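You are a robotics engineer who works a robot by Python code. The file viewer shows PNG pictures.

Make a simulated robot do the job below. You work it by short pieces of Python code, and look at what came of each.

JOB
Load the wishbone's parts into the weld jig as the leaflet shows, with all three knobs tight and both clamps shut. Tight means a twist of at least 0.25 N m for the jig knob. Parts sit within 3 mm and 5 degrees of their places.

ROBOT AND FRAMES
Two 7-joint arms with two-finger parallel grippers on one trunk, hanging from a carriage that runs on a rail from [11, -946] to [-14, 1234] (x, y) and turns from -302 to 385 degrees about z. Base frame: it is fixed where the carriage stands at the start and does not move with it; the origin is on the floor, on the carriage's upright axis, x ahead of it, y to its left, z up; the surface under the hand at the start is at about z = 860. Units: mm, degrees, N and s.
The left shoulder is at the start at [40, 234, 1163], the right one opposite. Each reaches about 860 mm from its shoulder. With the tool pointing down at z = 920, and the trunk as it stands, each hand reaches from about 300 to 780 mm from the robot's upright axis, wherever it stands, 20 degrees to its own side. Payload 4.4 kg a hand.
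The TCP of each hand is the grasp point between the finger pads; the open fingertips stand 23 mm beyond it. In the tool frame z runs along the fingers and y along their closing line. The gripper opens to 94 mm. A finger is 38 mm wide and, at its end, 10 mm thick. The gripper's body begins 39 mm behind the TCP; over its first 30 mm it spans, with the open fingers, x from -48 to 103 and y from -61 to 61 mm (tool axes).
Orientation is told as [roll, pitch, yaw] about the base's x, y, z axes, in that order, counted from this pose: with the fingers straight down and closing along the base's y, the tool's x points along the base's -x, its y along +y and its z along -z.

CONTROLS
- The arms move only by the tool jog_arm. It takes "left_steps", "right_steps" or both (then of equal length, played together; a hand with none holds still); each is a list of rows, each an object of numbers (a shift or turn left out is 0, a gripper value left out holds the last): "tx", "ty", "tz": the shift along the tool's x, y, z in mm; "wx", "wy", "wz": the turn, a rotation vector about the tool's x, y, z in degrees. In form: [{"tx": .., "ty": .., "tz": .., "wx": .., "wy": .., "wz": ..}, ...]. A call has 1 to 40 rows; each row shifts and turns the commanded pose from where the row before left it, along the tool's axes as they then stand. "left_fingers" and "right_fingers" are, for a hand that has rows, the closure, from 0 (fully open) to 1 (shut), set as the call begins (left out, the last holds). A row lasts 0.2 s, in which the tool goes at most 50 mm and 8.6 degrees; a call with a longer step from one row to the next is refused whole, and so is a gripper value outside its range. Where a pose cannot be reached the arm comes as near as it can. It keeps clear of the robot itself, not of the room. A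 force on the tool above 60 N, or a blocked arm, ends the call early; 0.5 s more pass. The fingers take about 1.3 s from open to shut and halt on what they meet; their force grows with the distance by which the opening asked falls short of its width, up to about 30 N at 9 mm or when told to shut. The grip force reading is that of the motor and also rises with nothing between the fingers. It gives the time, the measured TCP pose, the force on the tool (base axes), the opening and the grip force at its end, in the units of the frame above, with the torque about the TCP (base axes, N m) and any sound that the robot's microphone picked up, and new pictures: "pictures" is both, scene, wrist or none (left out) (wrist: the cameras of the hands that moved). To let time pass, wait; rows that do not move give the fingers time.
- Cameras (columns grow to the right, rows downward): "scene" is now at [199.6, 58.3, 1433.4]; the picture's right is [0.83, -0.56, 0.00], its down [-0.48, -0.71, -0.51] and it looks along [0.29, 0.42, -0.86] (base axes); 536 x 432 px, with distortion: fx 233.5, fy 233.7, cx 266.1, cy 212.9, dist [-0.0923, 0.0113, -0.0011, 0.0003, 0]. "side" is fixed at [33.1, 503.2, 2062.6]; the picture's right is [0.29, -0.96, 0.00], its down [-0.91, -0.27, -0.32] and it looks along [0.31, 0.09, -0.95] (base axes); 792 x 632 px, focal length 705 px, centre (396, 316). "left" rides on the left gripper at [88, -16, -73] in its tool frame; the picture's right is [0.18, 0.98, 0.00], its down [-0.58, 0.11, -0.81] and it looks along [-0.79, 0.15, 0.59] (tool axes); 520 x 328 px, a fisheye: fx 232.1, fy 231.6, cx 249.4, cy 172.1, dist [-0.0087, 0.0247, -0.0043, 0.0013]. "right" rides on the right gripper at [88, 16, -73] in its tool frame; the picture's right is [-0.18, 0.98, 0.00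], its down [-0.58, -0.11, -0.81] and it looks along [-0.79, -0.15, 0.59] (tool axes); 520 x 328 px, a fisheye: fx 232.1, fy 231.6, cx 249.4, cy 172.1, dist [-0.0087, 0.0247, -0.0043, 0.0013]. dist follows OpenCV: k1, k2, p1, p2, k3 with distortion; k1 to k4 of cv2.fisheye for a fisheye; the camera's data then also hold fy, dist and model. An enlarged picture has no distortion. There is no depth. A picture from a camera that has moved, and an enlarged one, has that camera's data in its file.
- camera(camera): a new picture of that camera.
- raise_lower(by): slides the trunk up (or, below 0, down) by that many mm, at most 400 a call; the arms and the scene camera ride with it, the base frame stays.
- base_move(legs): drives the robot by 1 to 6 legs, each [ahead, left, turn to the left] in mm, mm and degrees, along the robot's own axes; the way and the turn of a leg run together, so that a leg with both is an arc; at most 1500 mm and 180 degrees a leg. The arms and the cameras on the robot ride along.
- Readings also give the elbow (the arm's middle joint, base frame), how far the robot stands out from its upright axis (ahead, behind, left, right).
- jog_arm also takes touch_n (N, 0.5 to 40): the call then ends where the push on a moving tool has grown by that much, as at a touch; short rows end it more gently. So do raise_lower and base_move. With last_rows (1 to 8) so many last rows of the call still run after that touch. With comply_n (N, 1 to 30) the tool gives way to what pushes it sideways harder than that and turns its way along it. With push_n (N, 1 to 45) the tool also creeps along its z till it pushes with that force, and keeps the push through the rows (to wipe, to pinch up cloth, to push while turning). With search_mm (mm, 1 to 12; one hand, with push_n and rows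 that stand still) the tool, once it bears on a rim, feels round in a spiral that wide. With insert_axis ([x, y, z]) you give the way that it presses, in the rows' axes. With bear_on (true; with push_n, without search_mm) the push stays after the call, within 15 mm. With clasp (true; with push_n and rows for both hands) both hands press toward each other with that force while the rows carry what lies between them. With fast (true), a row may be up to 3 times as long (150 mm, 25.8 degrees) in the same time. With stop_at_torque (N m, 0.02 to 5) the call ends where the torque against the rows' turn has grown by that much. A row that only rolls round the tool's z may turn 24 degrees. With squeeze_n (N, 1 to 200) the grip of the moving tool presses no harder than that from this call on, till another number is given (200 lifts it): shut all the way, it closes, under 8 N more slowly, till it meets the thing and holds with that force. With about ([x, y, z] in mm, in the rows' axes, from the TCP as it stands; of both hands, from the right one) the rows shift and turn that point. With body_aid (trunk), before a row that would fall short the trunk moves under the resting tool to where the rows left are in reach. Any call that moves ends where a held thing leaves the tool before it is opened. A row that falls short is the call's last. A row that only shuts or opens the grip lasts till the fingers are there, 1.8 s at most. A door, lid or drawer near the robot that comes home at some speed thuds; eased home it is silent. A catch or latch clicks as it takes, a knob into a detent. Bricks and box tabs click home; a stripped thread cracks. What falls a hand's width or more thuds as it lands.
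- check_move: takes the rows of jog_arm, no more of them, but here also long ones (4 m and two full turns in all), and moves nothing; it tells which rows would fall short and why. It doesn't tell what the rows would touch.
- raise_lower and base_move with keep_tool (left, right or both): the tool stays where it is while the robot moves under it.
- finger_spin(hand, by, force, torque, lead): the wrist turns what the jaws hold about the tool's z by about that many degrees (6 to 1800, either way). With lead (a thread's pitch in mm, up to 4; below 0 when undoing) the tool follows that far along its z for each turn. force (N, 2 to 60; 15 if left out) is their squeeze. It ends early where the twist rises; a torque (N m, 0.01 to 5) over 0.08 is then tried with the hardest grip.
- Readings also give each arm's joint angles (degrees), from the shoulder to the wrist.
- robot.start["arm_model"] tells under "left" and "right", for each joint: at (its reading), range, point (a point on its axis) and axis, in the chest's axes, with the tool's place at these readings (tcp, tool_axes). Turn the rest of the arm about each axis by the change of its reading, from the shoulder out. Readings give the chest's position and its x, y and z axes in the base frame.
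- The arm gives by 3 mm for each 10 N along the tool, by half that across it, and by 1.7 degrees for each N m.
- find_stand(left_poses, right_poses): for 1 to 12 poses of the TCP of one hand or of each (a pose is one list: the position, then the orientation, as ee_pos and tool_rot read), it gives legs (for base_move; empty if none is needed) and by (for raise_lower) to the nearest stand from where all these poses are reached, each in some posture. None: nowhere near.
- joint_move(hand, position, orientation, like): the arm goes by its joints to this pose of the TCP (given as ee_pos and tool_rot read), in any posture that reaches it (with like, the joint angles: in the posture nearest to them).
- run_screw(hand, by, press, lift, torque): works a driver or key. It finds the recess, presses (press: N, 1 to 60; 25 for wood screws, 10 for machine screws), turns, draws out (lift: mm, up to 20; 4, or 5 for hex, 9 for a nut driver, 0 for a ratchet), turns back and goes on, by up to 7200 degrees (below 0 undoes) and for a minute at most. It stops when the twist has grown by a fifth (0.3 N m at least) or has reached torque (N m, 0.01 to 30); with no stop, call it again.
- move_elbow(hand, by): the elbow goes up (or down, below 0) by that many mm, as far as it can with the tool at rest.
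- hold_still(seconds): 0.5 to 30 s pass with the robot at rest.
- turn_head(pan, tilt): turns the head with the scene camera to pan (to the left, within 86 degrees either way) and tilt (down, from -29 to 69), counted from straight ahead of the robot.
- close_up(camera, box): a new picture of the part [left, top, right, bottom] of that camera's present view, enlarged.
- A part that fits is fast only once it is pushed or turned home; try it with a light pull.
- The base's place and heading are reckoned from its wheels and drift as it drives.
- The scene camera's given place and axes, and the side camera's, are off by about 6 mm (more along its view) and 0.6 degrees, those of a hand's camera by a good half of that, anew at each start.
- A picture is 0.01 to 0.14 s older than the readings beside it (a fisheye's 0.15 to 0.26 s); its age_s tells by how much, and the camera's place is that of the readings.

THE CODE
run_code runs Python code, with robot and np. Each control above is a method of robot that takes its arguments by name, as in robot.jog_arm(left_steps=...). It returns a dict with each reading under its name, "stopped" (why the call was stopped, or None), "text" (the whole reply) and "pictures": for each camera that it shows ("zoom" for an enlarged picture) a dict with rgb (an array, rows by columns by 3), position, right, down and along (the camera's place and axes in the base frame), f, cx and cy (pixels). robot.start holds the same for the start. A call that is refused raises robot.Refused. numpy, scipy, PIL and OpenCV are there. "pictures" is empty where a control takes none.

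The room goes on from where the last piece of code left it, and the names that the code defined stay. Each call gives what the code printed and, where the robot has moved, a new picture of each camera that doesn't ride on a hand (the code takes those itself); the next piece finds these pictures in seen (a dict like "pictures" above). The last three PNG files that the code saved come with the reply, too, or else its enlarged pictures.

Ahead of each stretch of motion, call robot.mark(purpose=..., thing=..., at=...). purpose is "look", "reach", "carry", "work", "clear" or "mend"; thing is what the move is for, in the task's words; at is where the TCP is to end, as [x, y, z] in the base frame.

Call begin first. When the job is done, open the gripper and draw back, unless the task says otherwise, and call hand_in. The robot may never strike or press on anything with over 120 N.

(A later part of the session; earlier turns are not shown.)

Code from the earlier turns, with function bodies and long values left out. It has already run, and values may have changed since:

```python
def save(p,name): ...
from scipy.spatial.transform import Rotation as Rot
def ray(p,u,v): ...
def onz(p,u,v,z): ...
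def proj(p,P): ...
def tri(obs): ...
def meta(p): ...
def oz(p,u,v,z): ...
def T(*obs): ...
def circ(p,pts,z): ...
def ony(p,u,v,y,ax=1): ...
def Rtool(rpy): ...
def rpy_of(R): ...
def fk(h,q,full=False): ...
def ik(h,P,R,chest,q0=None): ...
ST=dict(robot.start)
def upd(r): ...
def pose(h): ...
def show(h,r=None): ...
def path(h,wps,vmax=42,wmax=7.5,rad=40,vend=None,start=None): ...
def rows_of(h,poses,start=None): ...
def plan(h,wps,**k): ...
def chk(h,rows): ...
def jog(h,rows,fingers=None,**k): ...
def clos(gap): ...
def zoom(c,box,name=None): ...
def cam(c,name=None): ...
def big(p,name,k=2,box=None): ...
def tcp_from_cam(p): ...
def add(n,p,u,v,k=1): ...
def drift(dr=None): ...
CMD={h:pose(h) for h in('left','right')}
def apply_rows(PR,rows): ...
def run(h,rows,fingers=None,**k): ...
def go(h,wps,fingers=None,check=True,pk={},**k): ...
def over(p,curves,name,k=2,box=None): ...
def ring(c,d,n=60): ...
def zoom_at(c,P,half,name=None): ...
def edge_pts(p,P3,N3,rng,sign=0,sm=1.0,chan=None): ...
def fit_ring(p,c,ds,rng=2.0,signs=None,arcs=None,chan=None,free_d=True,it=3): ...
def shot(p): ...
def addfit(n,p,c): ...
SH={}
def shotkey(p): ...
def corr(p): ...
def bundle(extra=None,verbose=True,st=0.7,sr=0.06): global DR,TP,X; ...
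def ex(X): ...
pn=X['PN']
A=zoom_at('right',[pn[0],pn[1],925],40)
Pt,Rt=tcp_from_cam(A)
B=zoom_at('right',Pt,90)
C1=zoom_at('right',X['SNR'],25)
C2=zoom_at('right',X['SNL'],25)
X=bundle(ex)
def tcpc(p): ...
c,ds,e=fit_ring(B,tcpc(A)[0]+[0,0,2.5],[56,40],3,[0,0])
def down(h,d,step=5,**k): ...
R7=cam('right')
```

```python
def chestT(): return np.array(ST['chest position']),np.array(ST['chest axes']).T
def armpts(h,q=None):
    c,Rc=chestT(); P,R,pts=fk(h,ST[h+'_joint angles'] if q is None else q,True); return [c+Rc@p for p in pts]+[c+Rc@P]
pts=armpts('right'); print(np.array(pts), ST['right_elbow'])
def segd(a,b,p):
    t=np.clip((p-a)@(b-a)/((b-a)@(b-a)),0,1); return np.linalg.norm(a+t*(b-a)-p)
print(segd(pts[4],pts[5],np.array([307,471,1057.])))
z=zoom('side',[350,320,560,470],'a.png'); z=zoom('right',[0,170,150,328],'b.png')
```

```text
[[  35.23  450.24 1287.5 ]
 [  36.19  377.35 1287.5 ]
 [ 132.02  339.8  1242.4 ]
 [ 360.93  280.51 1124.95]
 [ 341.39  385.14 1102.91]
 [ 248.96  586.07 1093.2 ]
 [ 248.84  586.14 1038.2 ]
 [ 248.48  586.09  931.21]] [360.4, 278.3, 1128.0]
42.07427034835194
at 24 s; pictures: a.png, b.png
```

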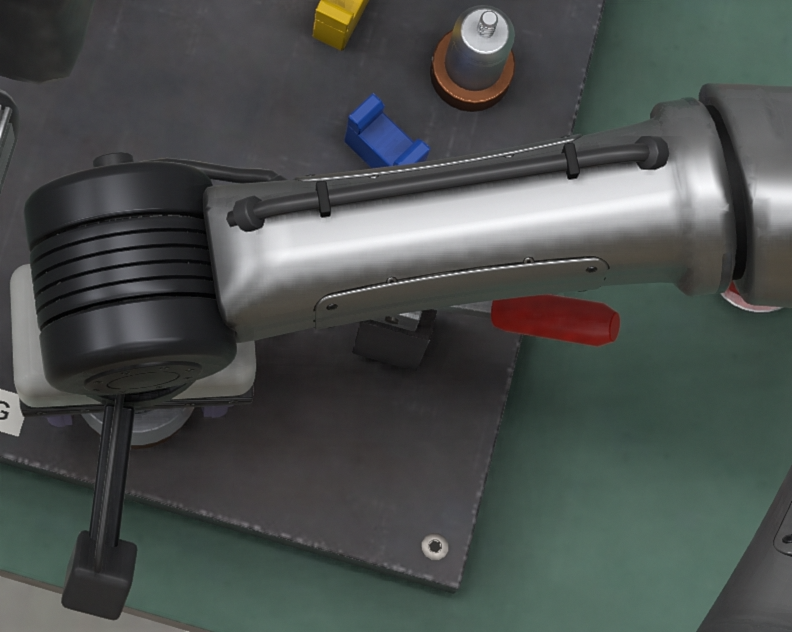

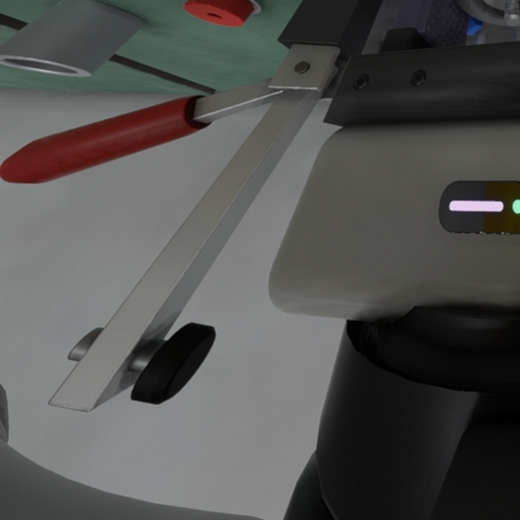

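```python
def resync(h):
    p=cam(h); Pc,Rc=tcp_from_cam(p); Pm,Rm=pose(h); CMD[h]=((2*Pc+Pm)/3,Rm); return p
resync('right')
robot.mark(purpose='clear',thing='wide short bush',at=[248,587,1095])
run('right',[{}],fingers=clos(78))
bb=X['BB']
robot.mark(purpose='reach',thing='tall bush',at=[bb[0],bb[1],913])
go('right',[([248.5,587,1105],[0,0,20]),([370,360,1105],[0,0,18]),([bb[0],bb[1],1040],[0,0,15]),([bb[0],bb[1],965],[0,0,15])],pk=dict(rad=45))
A=resync('right'); big(A,'a.png')
Z=zoom_at('right',bb,65); c,ds,e=fit_ring(Z,bb,[52,36],3,[-1,1]); print(c,ds,e,tcp_from_cam(Z)[0]); over(Z,[ring(c,ds[0]),ring(c,ds[1])],'b.png',1)
```

```text
right t 25.2 pos [249.  587.1 932.2] rot [ 0.   0.  20.1] F [-0.1  1.1 -0.3] Tq [ 0.01 -0.02 -0.02] gap 78.3 grip 0.0 q [  65.   20. -106.  130.   56.  -87.   95.] | stopped: None
   > right joints allow a turn about the tool's z of: [100.0, -300.0]
   meas-cmd [ 0.1  -0.04 -0.36] [0. 0. 0.]
right t 29.6 pos [441.  182.  964.8] rot [-0.3  0.  14.8] F [ 0.3 -1.2 -0.3] Tq [-0.01  0.03  0.02] gap 78.3 grip 0.0 q [ 68.  73. -90. 105.  78. -72.  20.] | stopped: None
   > right joints allow a turn about the tool's z of: [150.0, -190.0]
   meas-cmd [-2.22 -1.6  -0.2 ] [-0.29 -0.08 -0.2 ]
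[441.81 183.67 919.38] [50.7 35.2] 0.05 [441.85 183.33 963.9 ]
at 30 s; pictures: scene, side, a.png, b.png
```

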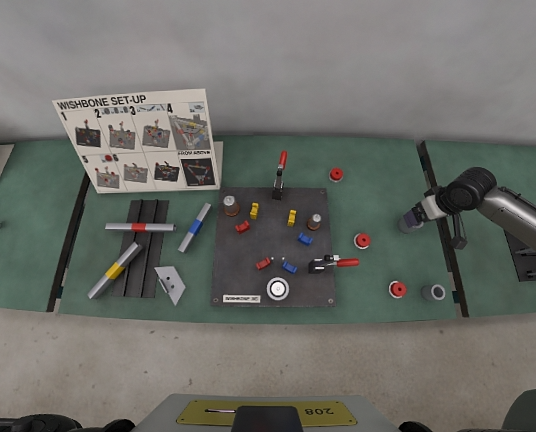

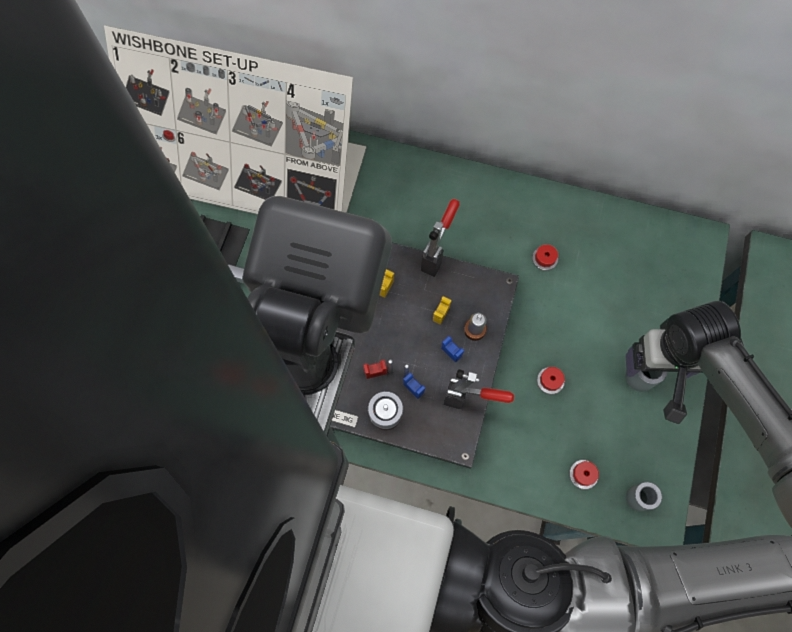

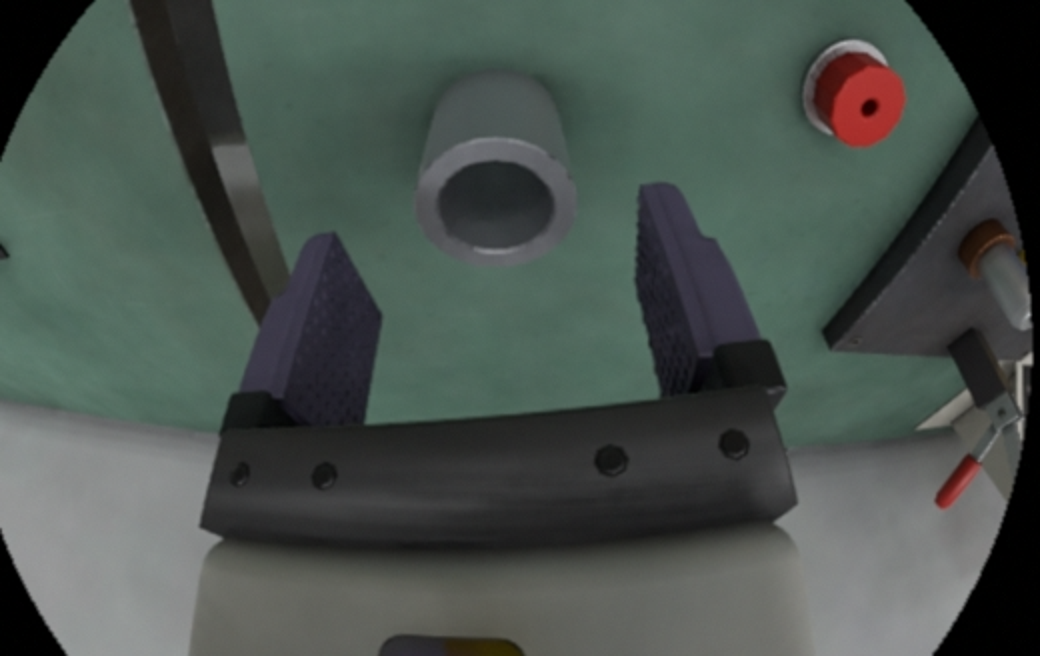

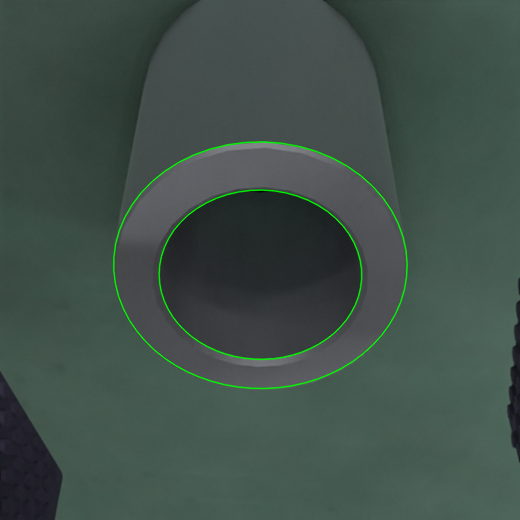

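```python
go('right',[([442.8,183.8,912],[0,0,15])],pk=dict(vmax=25))
run('right',[{}],fingers=1.0)
assert 47<ST['right_finger_gap']<54
pl=X['PL']
robot.mark(purpose='carry',thing='tall bush',at=[pl[0],pl[1],942])
go('right',[([442,190,1040],[0,0,15]),([440,400,1110],[0,0,24]),([pl[0],pl[1],1088],[0,0,35])],pk=dict(rad=70))
A=resync('right'); big(A,'a.png')
A=zoom_at('right',[pl[0],pl[1],950],32); over(A,[pl,ring([pl[0],pl[1],947.5],29)],'b.png',2)
Pt,Rt=tcp_from_cam(A); print(Pt)
B=zoom_at('right',Pt+[0,0,-8],100); c,ds,e=fit_ring(B,Pt+[0,0,6],[51.5,36],3,[0,0]); print(c-Pt,ds,e); over(B,[ring(c,ds[0]),ring(c,ds[1]),ring(c-[0,0,58],ds[0])],'c.png',2)
```

```text
right t 31.0 pos [443.4 183.2 913.9] rot [ 0.3 -0.1 14.8] F [-0.1 -0.3 -0.2] Tq [ 0.   -0.01  0.  ] gap 78.3 grip 0.1 q [ 63.  69. -91. 100.  75. -66.  20.] | stopped: None
   > right joints allow a turn about the tool's z of: [150.0, -190.0]
   meas-cmd [ 0.6 -0.6  1.9] [ 0.32 -0.02 -0.2 ]
right t 32.6 pos [443.4 183.2 913.8] rot [ 0.2 -0.2 14.8] F [-0.1  0.3  0.7] Tq [-0.03  0.    0.02] gap 51.9 grip 30.3 q [ 63.  69. -91. 100.  75. -66.  20.] | stopped: None
   > right joints allow a turn about the tool's z of: [150.0, -190.0]
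   meas-cmd [ 0.6 -0.6  1.8] [ 0.24 -0.14 -0.2 ]
right t 36.9 pos [ 479.3  725.  1091.8] rot [ 0.3 -0.1 34.9] F [ 0.3  0.4 -4.9] Tq [ 0.04 -0.03 -0.02] gap 51.9 grip 29.3 q [ 82.   1. -86.  84.  82. -93.  48.] | stopped: None
   > right joints allow a turn about the tool's z of: [130.0, -220.0]
   meas-cmd [-0.8 -0.3  3.8] [ 0.3   0.09 -0.1 ]
[ 480.88  724.76 1093.72]
[-0.54 -0.62  6.  ] [51.3 38. ] 0.14
at 37 s; pictures: scene, side, a.png, b.png, c.png
```

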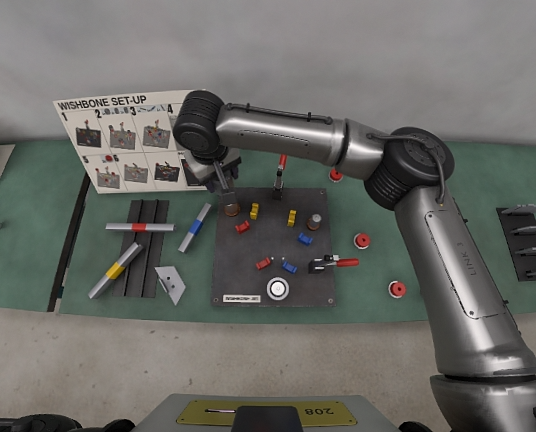

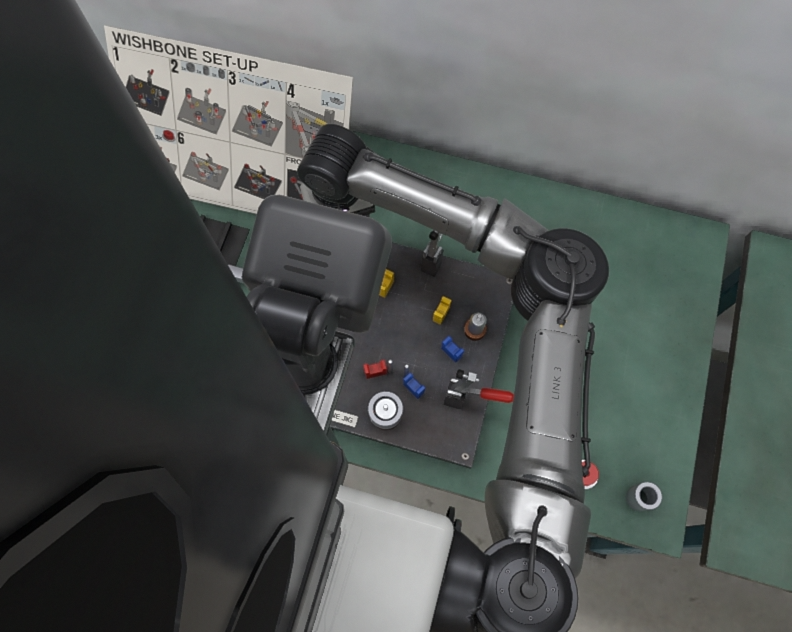

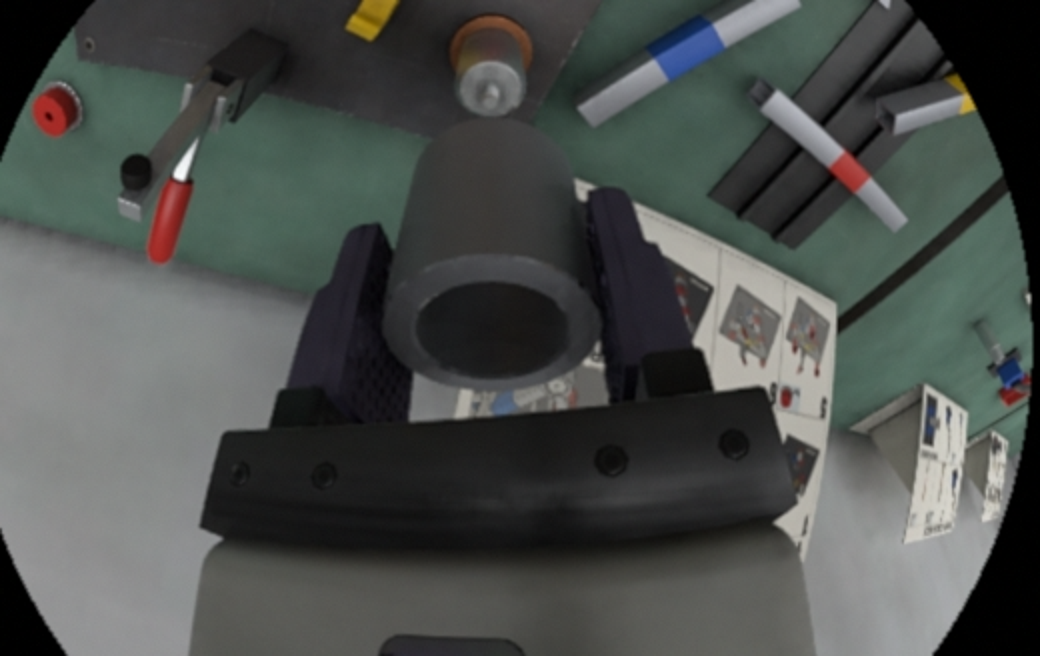

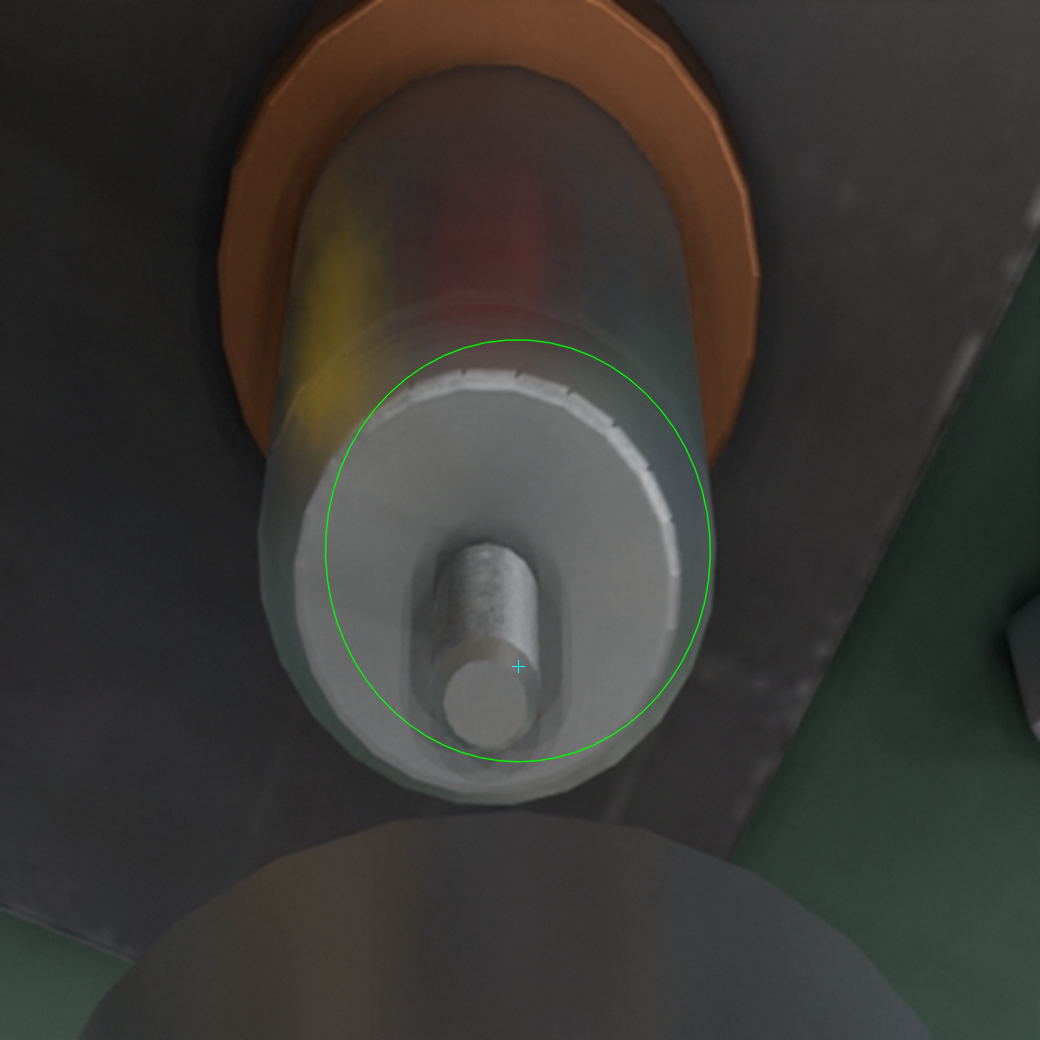

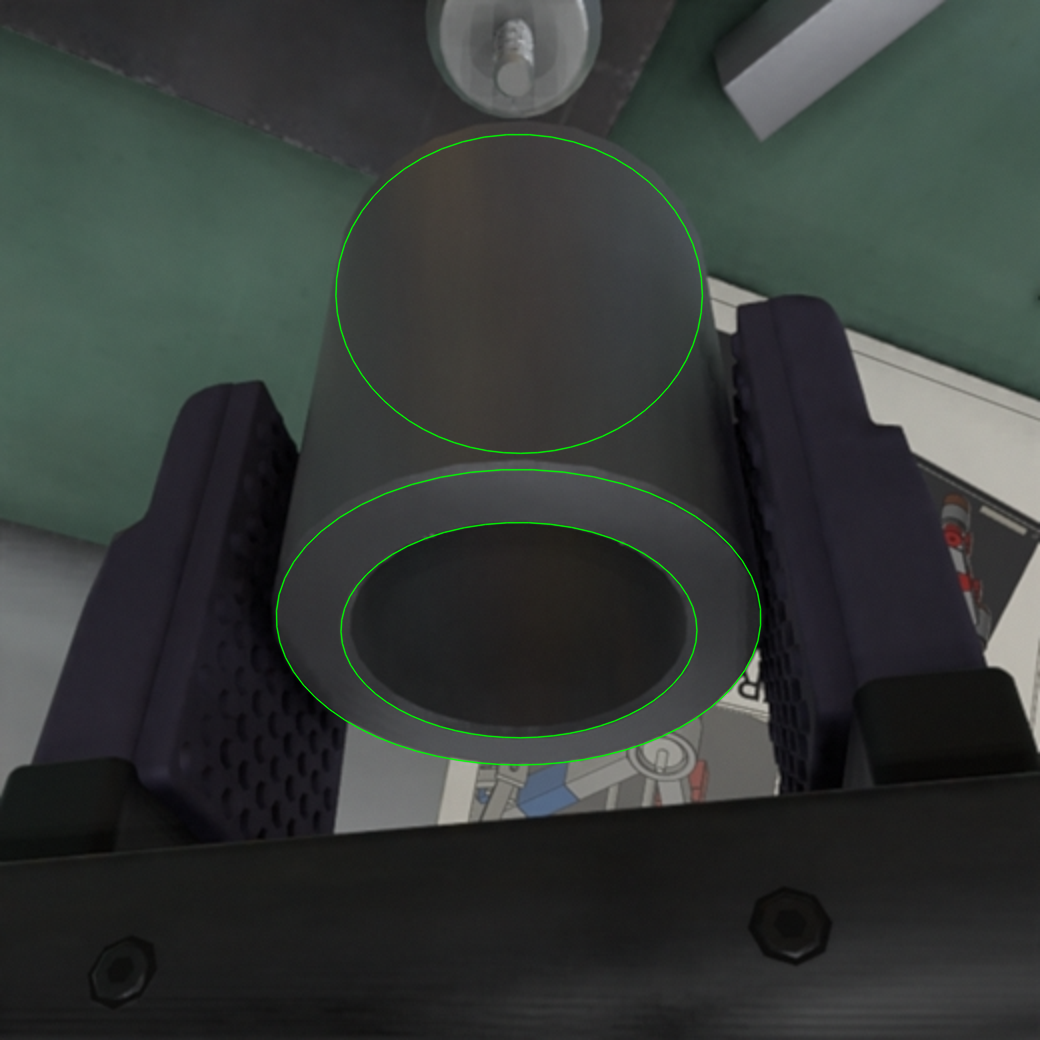

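```python
def fit_known(p,c,D,sign=0,arcs=None,rng=3,chan=None):
    c=np.array(c,float); o=corr(p)['position']
    for i in range(2):
        c,ds,e=fit_ring(p,c,[D],rng if i==0 else 1.0,[sign],arcs=arcs,chan=chan); c=o+(c-o)*D/ds[0]
    return c,e
add('PL',A,486,705,2)
C1=zoom_at('right',X['SFR'],22); over(C1,[ring(X['SFR'],11.5)],'a.png',1)
st=oz(A,486/2,705/2,X['PL'][2]); print('stud',st)
print('top',fit_ring(A,[st[0],st[1],948],[29],1.5,[-1]))
cb=Pt+[-1.2,-1,5]
c,e=fit_known(B,cb,52,0,rng=1.5); print('bush top',c-Pt,e)
c2,ds,e=fit_ring(B,c-[0,0,58],[52],2,[0],arcs=[(150,280)],free_d=False); print('bush bottom',c2-Pt,e)
over(B,[ring(c,52),ring(c2,52),ring(c,36)],'b.png',2)
```

```text
stud [483.47 724.22 964.3 ]
top (array([482.94, 724.07, 948.  ]), array([29.4]), 0.08)
bush top [-1.16 -0.75  6.01] 0.1
bush bottom [ -1.78  -0.81 -51.99] 0.08
at 37 s; pictures: a.png, b.png
```

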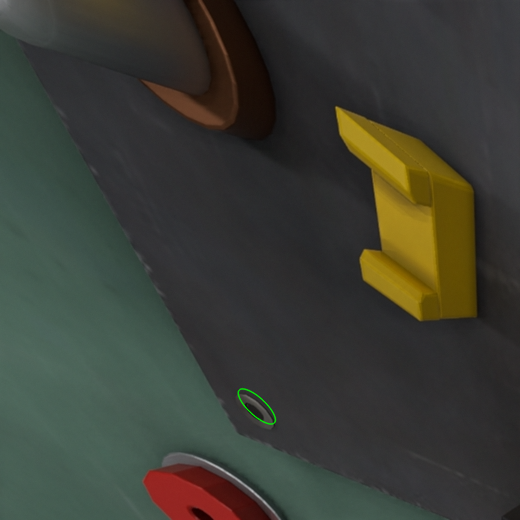

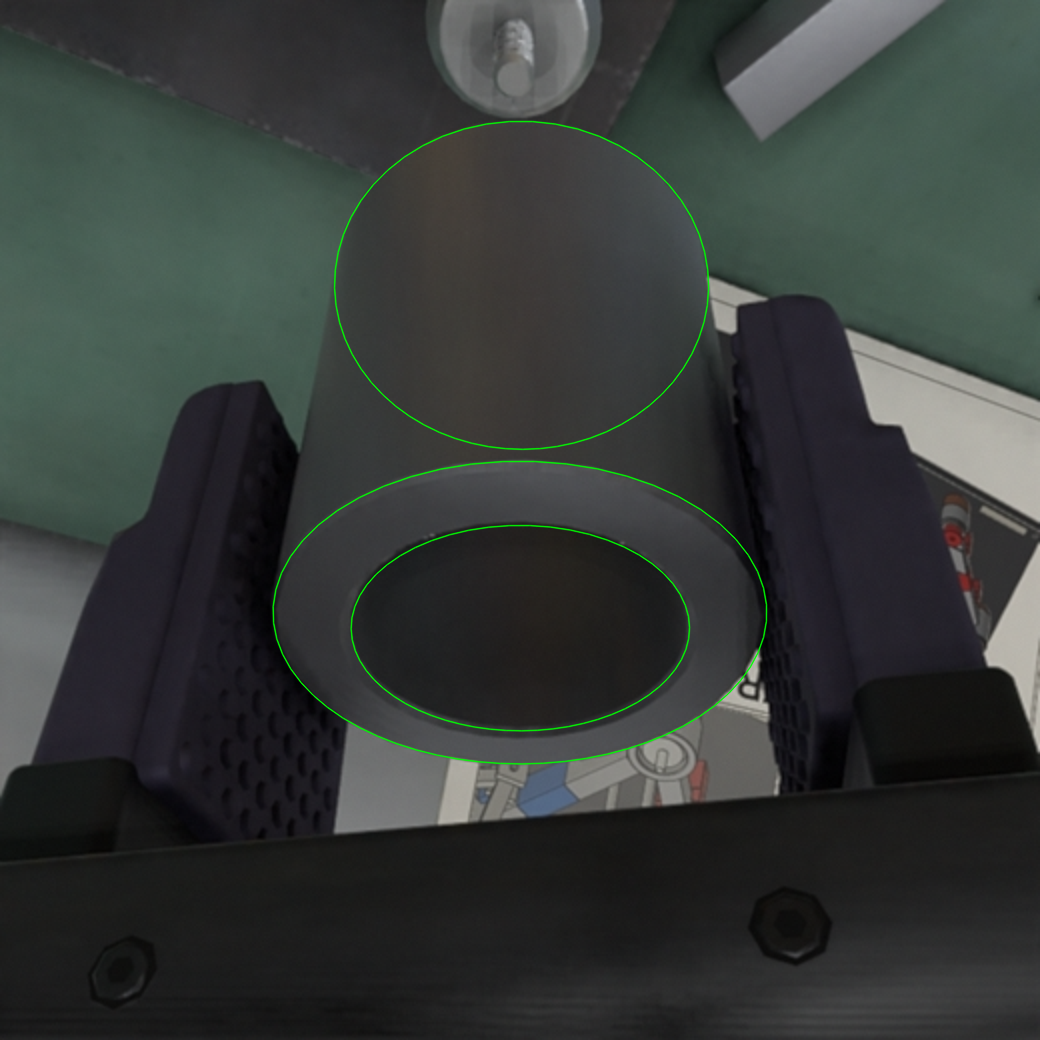

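```python
P,R=CMD['right']; tgt=P+[3.1,-0.2,0]
go('right',[([tgt[0],tgt[1],1040],[0,0,35]),([tgt[0],tgt[1],1008],[0,0,35])],pk=dict(vmax=30))
A2=cam('right'); print(tcp_from_cam(A2)[0])
Z=zoom_at('right',[pl[0],pl[1],895],45); 
c,ds,e=fit_ring(Z,[482.5,724,889.5],[48],3,[0],arcs=[(110,320)],chan=[1,0,-1]); print(c,ds,e)
Pt=tcp_from_cam(Z)[0]; over(Z,[ring(c,ds[0]),ring([Pt[0]-1.4,Pt[1]-.8,889.5],35),ring(Pt+[-1.4,-.8,-53],52)],'a.png',2)
```

```text
right t 38.6 pos [ 484.2  724.2 1007.2] rot [ 0.3 -0.1 34.9] F [-0.4  0.1 -6.1] Tq [-0.02 -0.03  0.  ] gap 51.9 grip 29.6 q [ 75.   1. -90.  80.  76. -87.  45.] | stopped: None
   > right joints allow a turn about the tool's z of: [130.0, -220.0]
   meas-cmd [ 0.74 -0.44 -0.8 ] [ 0.3   0.09 -0.1 ]
[ 485.17  723.08 1006.92]
[482.13 723.87 889.5 ] [47.8] 0.04
at 39 s; pictures: scene, side, a.png
```

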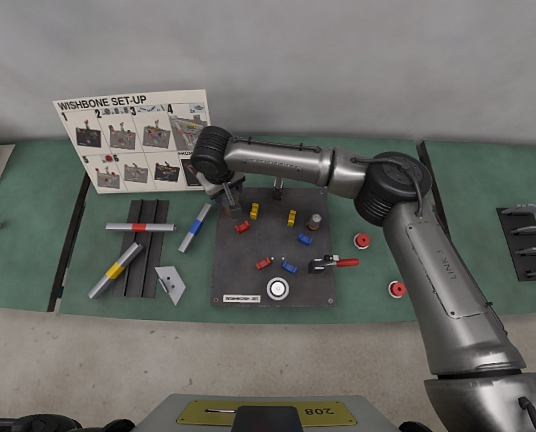

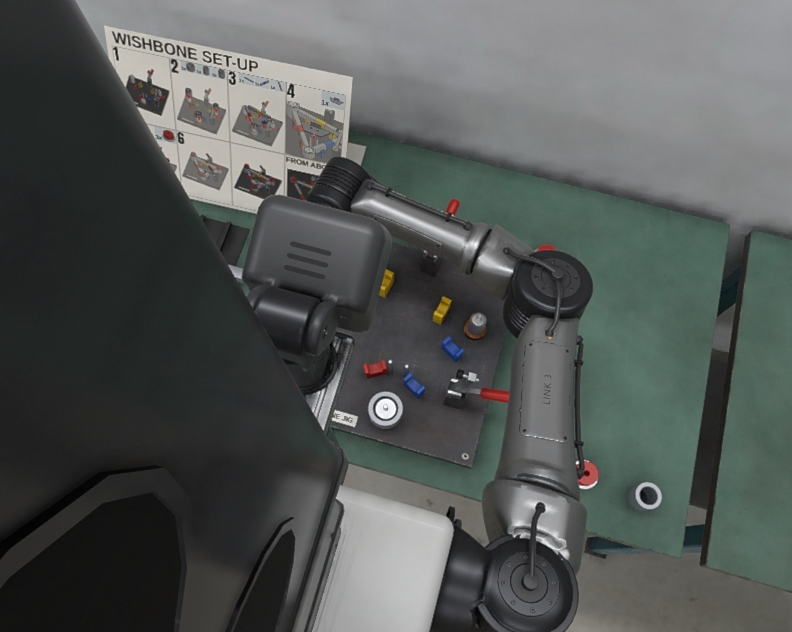

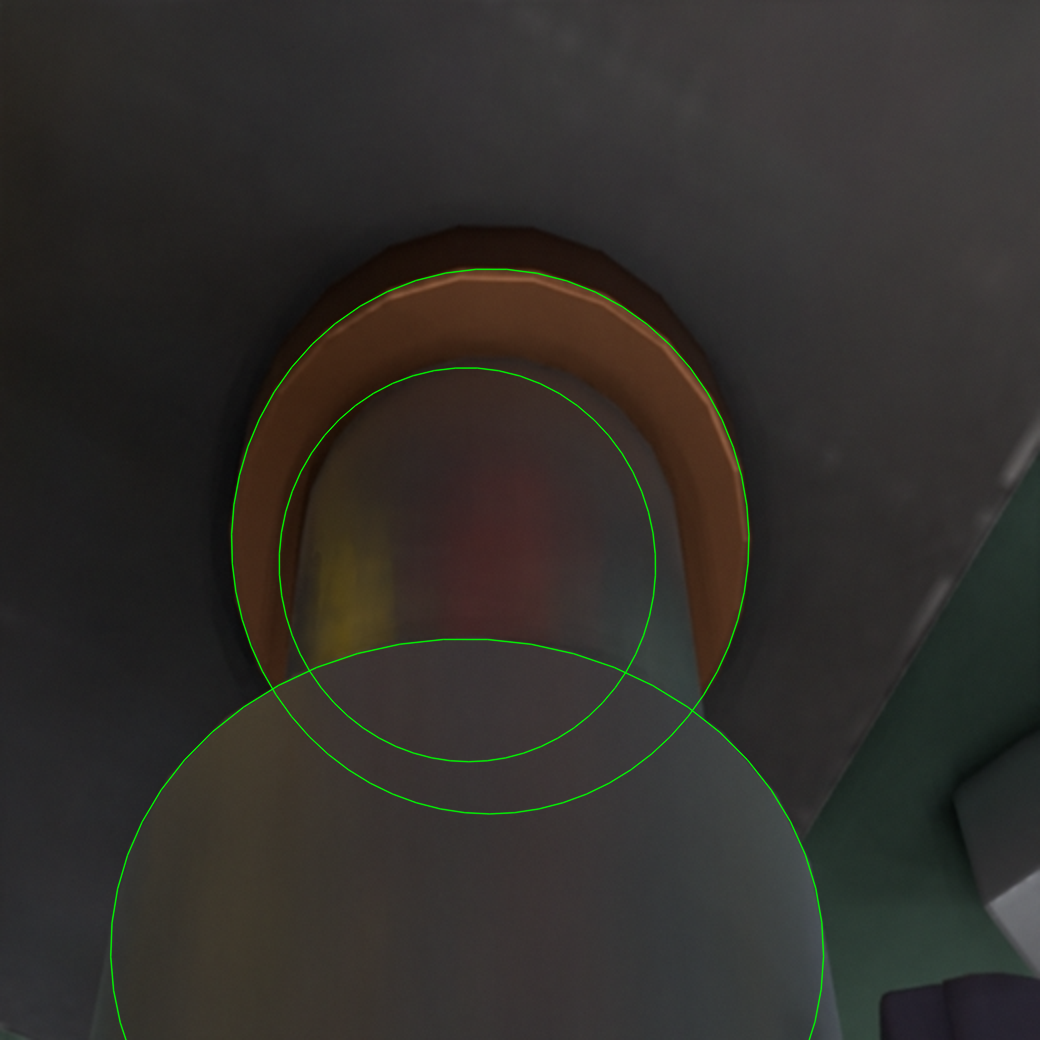

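```python
def wrow(h,d):
    t=CMD[h][1].T@np.array(d,float); return dict(tx=float(t[0]),ty=float(t[1]),tz=float(t[2]))
rows=[wrow('right',[-1.7,1.6,-2])]+[wrow('right',[0,0,-5])]*14
run('right',rows,touch_n=7)
A=resync('right'); big(A,'a.png'); print(tcp_from_cam(A)[0])
```

```text
right t 42.1 pos [481.1 725.5 944.6] rot [ 0.  0. 35.] F [ 0.1 -0.8 -4.8] Tq [-0.05 -0.01 -0.01] gap 51.9 grip 29.7 q [ 70.  -1. -93.  75.  71. -82.  43.] | stopped: stopped in row 15 (right hand): the force on the tool changed by as much as was asked; the commanded pose now lies on the row's line, as far along as the tool got
   > right joints allow a turn about the tool's z of: [160.0, -210.0]
   > stopped in row 15 (right hand): the force on the tool changed by as much as was asked; the commanded pose now lies on the row's line, as far along as the tool got
[482.45 725.69 945.17]
at 42 s; pictures: scene, side, a.png
```

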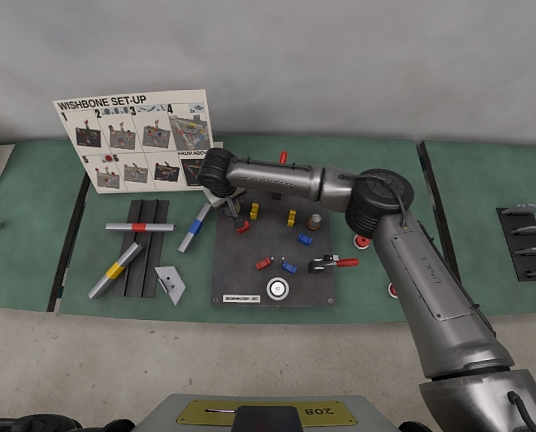

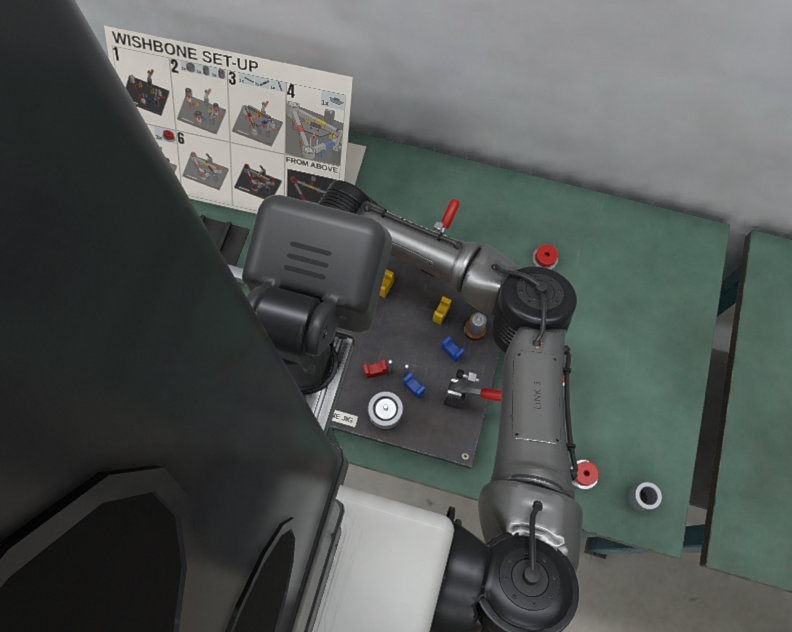

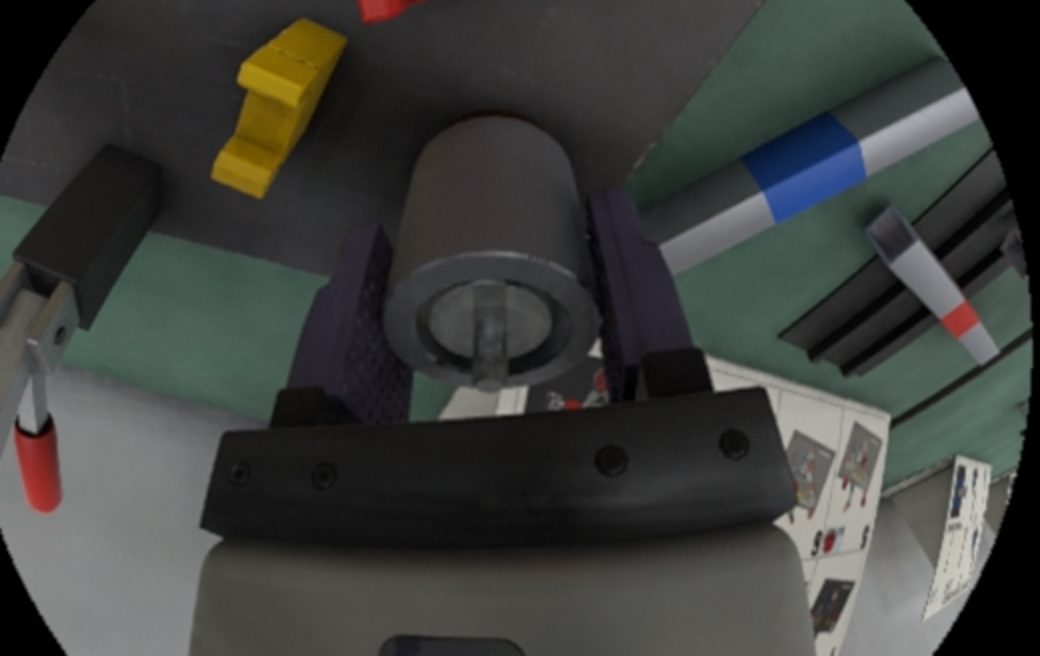

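```python
robot.mark(purpose='clear',thing='tall bush',at=[481,725,1080])
run('right',[{}],fingers=clos(70))
bc=X['BC']; P=CMD['right'][0]
robot.mark(purpose='reach',thing='narrow bush',at=[bc[0],bc[1],903])
go('right',[([P[0],P[1],1070],[0,0,35]),([380,430,1100],[0,0,33]),([bc[0],bc[1],1030],[0,0,30]),([bc[0],bc[1],955],[0,0,30])],pk=dict(rad=50))
A=resync('right'); big(A,'a.png')
Z=zoom_at('right',bc,60); c,e=fit_known(Z,bc,42,-1); print(c,e,tcp_from_cam(Z)[0]); over(Z,[ring(c,42),ring(c,28)],'b.png',1)
```

```text
right t 42.9 pos [481.1 725.6 944.7] rot [ 0.  0. 35.] F [-0.1 -0.8  0.5] Tq [0.01 0.   0.02] gap 69.7 grip 0.0 q [ 70.  -1. -93.  75.  71. -82.  43.] | stopped: None
   > right joints allow a turn about the tool's z of: [160.0, -210.0]
   meas-cmd [-0.9  -0.03 -0.28] [0. 0. 0.]
right t 47.9 pos [239.5 147.7 954.6] rot [ 0.2  0.1 30.3] F [0.  0.2 0.3] Tq [-0.01 -0.02 -0.01] gap 69.7 grip 0.1 q [ 60. 100. -98. 131.  67. -58.   8.] | stopped: None
   > right joints allow a turn about the tool's z of: [160.0, -180.0]
   meas-cmd [-0.23 -1.69 -0.4 ] [0.12 0.19 0.3 ]
[239.83 150.2  906.58] 0.1 [239.88 149.4  955.09]
at 48 s; pictures: scene, side, a.png, b.png
```

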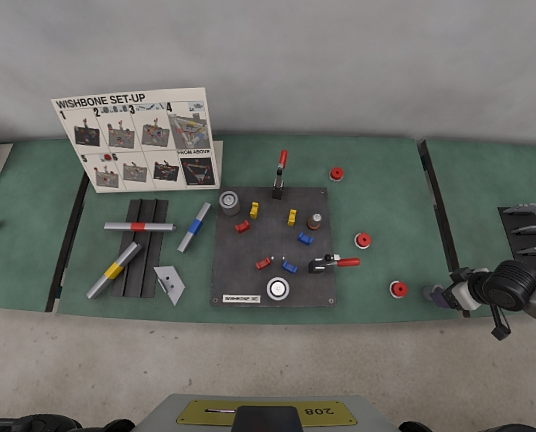

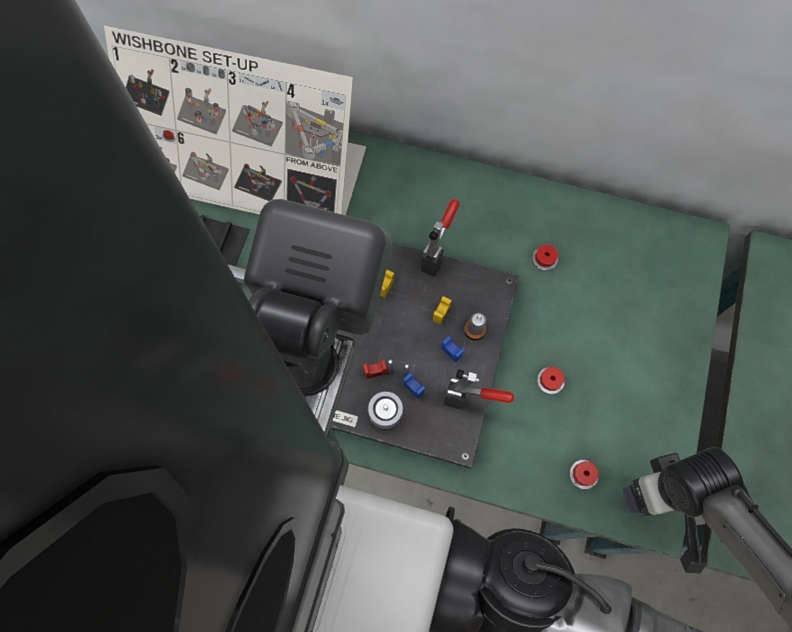

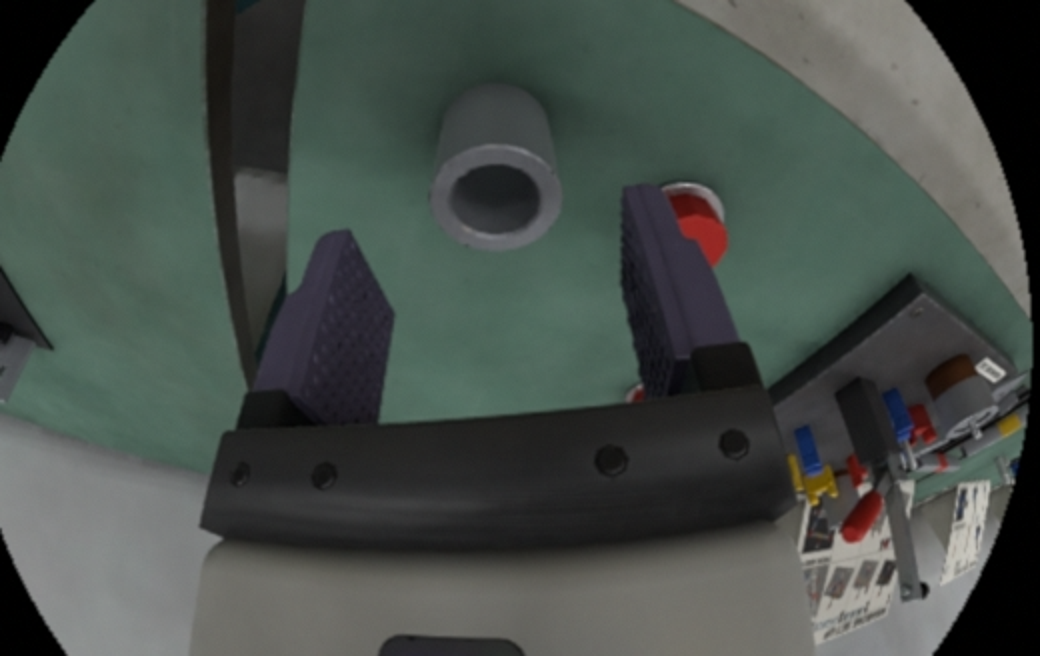

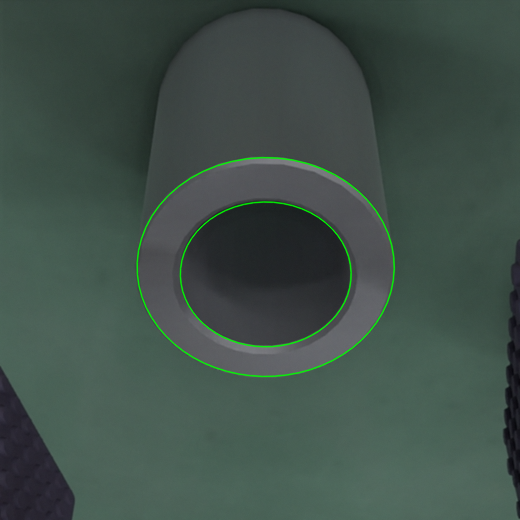

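```python
go('right',[([239.6,149.8,903],[0,0,30])],pk=dict(vmax=25))
run('right',[{}],fingers=1.0)
assert 38<ST['right_finger_gap']<44
pr=X['PR']
robot.mark(purpose='carry',thing='narrow bush',at=[pr[0],pr[1],938])
go('right',[([245,155,1010],[0,0,30]),([390,370,1075],[0,0,50]),([pr[0],pr[1],1075],[0,0,60]),([pr[0],pr[1],1043],[0,0,60])],pk=dict(rad=55))
A=resync('right'); big(A,'a.png')
A=zoom_at('right',[pr[0],pr[1],935],36); over(A,[pr,ring([pr[0],pr[1],943],21.3)],'b.png',2)
Pt,Rt=tcp_from_cam(A); print(Pt)
B=zoom_at('right',Pt+[0,0,-8],90); c,e=fit_known(B,Pt+[0,0,4.5],42,0,rng=2); print(c-Pt,e)
c2,ds,e=fit_ring(B,c-[0,0,48],[42],2,[0],arcs=[(175,305)],free_d=False); print('bottom',c2-Pt,e)
over(B,[ring(c,42),ring(c,28),ring(c2,42)],'c.png',2)
```

```text
right t 49.4 pos [240.8 150.8 902. ] rot [-0.1 -0.3 29.8] F [-0.4 -0.1  0.4] Tq [0.   0.01 0.01] gap 69.7 grip 0.1 q [  55.   94. -102.  126.   60.  -52.   13.] | stopped: None
   > right joints allow a turn about the tool's z of: [160.0, -180.0]
   meas-cmd [ 1.2  1.  -1. ] [ 0.06 -0.31 -0.2 ]
right t 51.2 pos [240.7 151.  902.4] rot [-0.2 -0.2 29.9] F [ 0.1 -1.  -0.1] Tq [ 0.05  0.01 -0.01] gap 41.9 grip 30.0 q [  55.   94. -102.  126.   60.  -52.   13.] | stopped: None
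   > right joints allow a turn about the tool's z of: [160.0, -180.0]
   meas-cmd [ 1.1  1.2 -0.6] [-0.07 -0.27 -0.1 ]
right t 54.8 pos [ 438.7  480.9 1040.9] rot [-0.2 -0.3 59.7] F [-1.6 -0.2 -2.9] Tq [-0.02 -0.01  0.01] gap 41.9 grip 30.5 q [ 76.  39. -86. 117.  78. -90.  18.] | stopped: None
   > right joints allow a turn about the tool's z of: [160.0, -190.0]
   meas-cmd [ 2.55 -1.51 -2.1 ] [ 0.16 -0.32 -0.3 ]
[ 439.9   483.33 1040.11]
[-1.11 -2.38  6.64] 0.08
bottom [ -1.74  -3.02 -41.36] 0.04
at 55 s; pictures: scene, side, a.png, b.png, c.png
```

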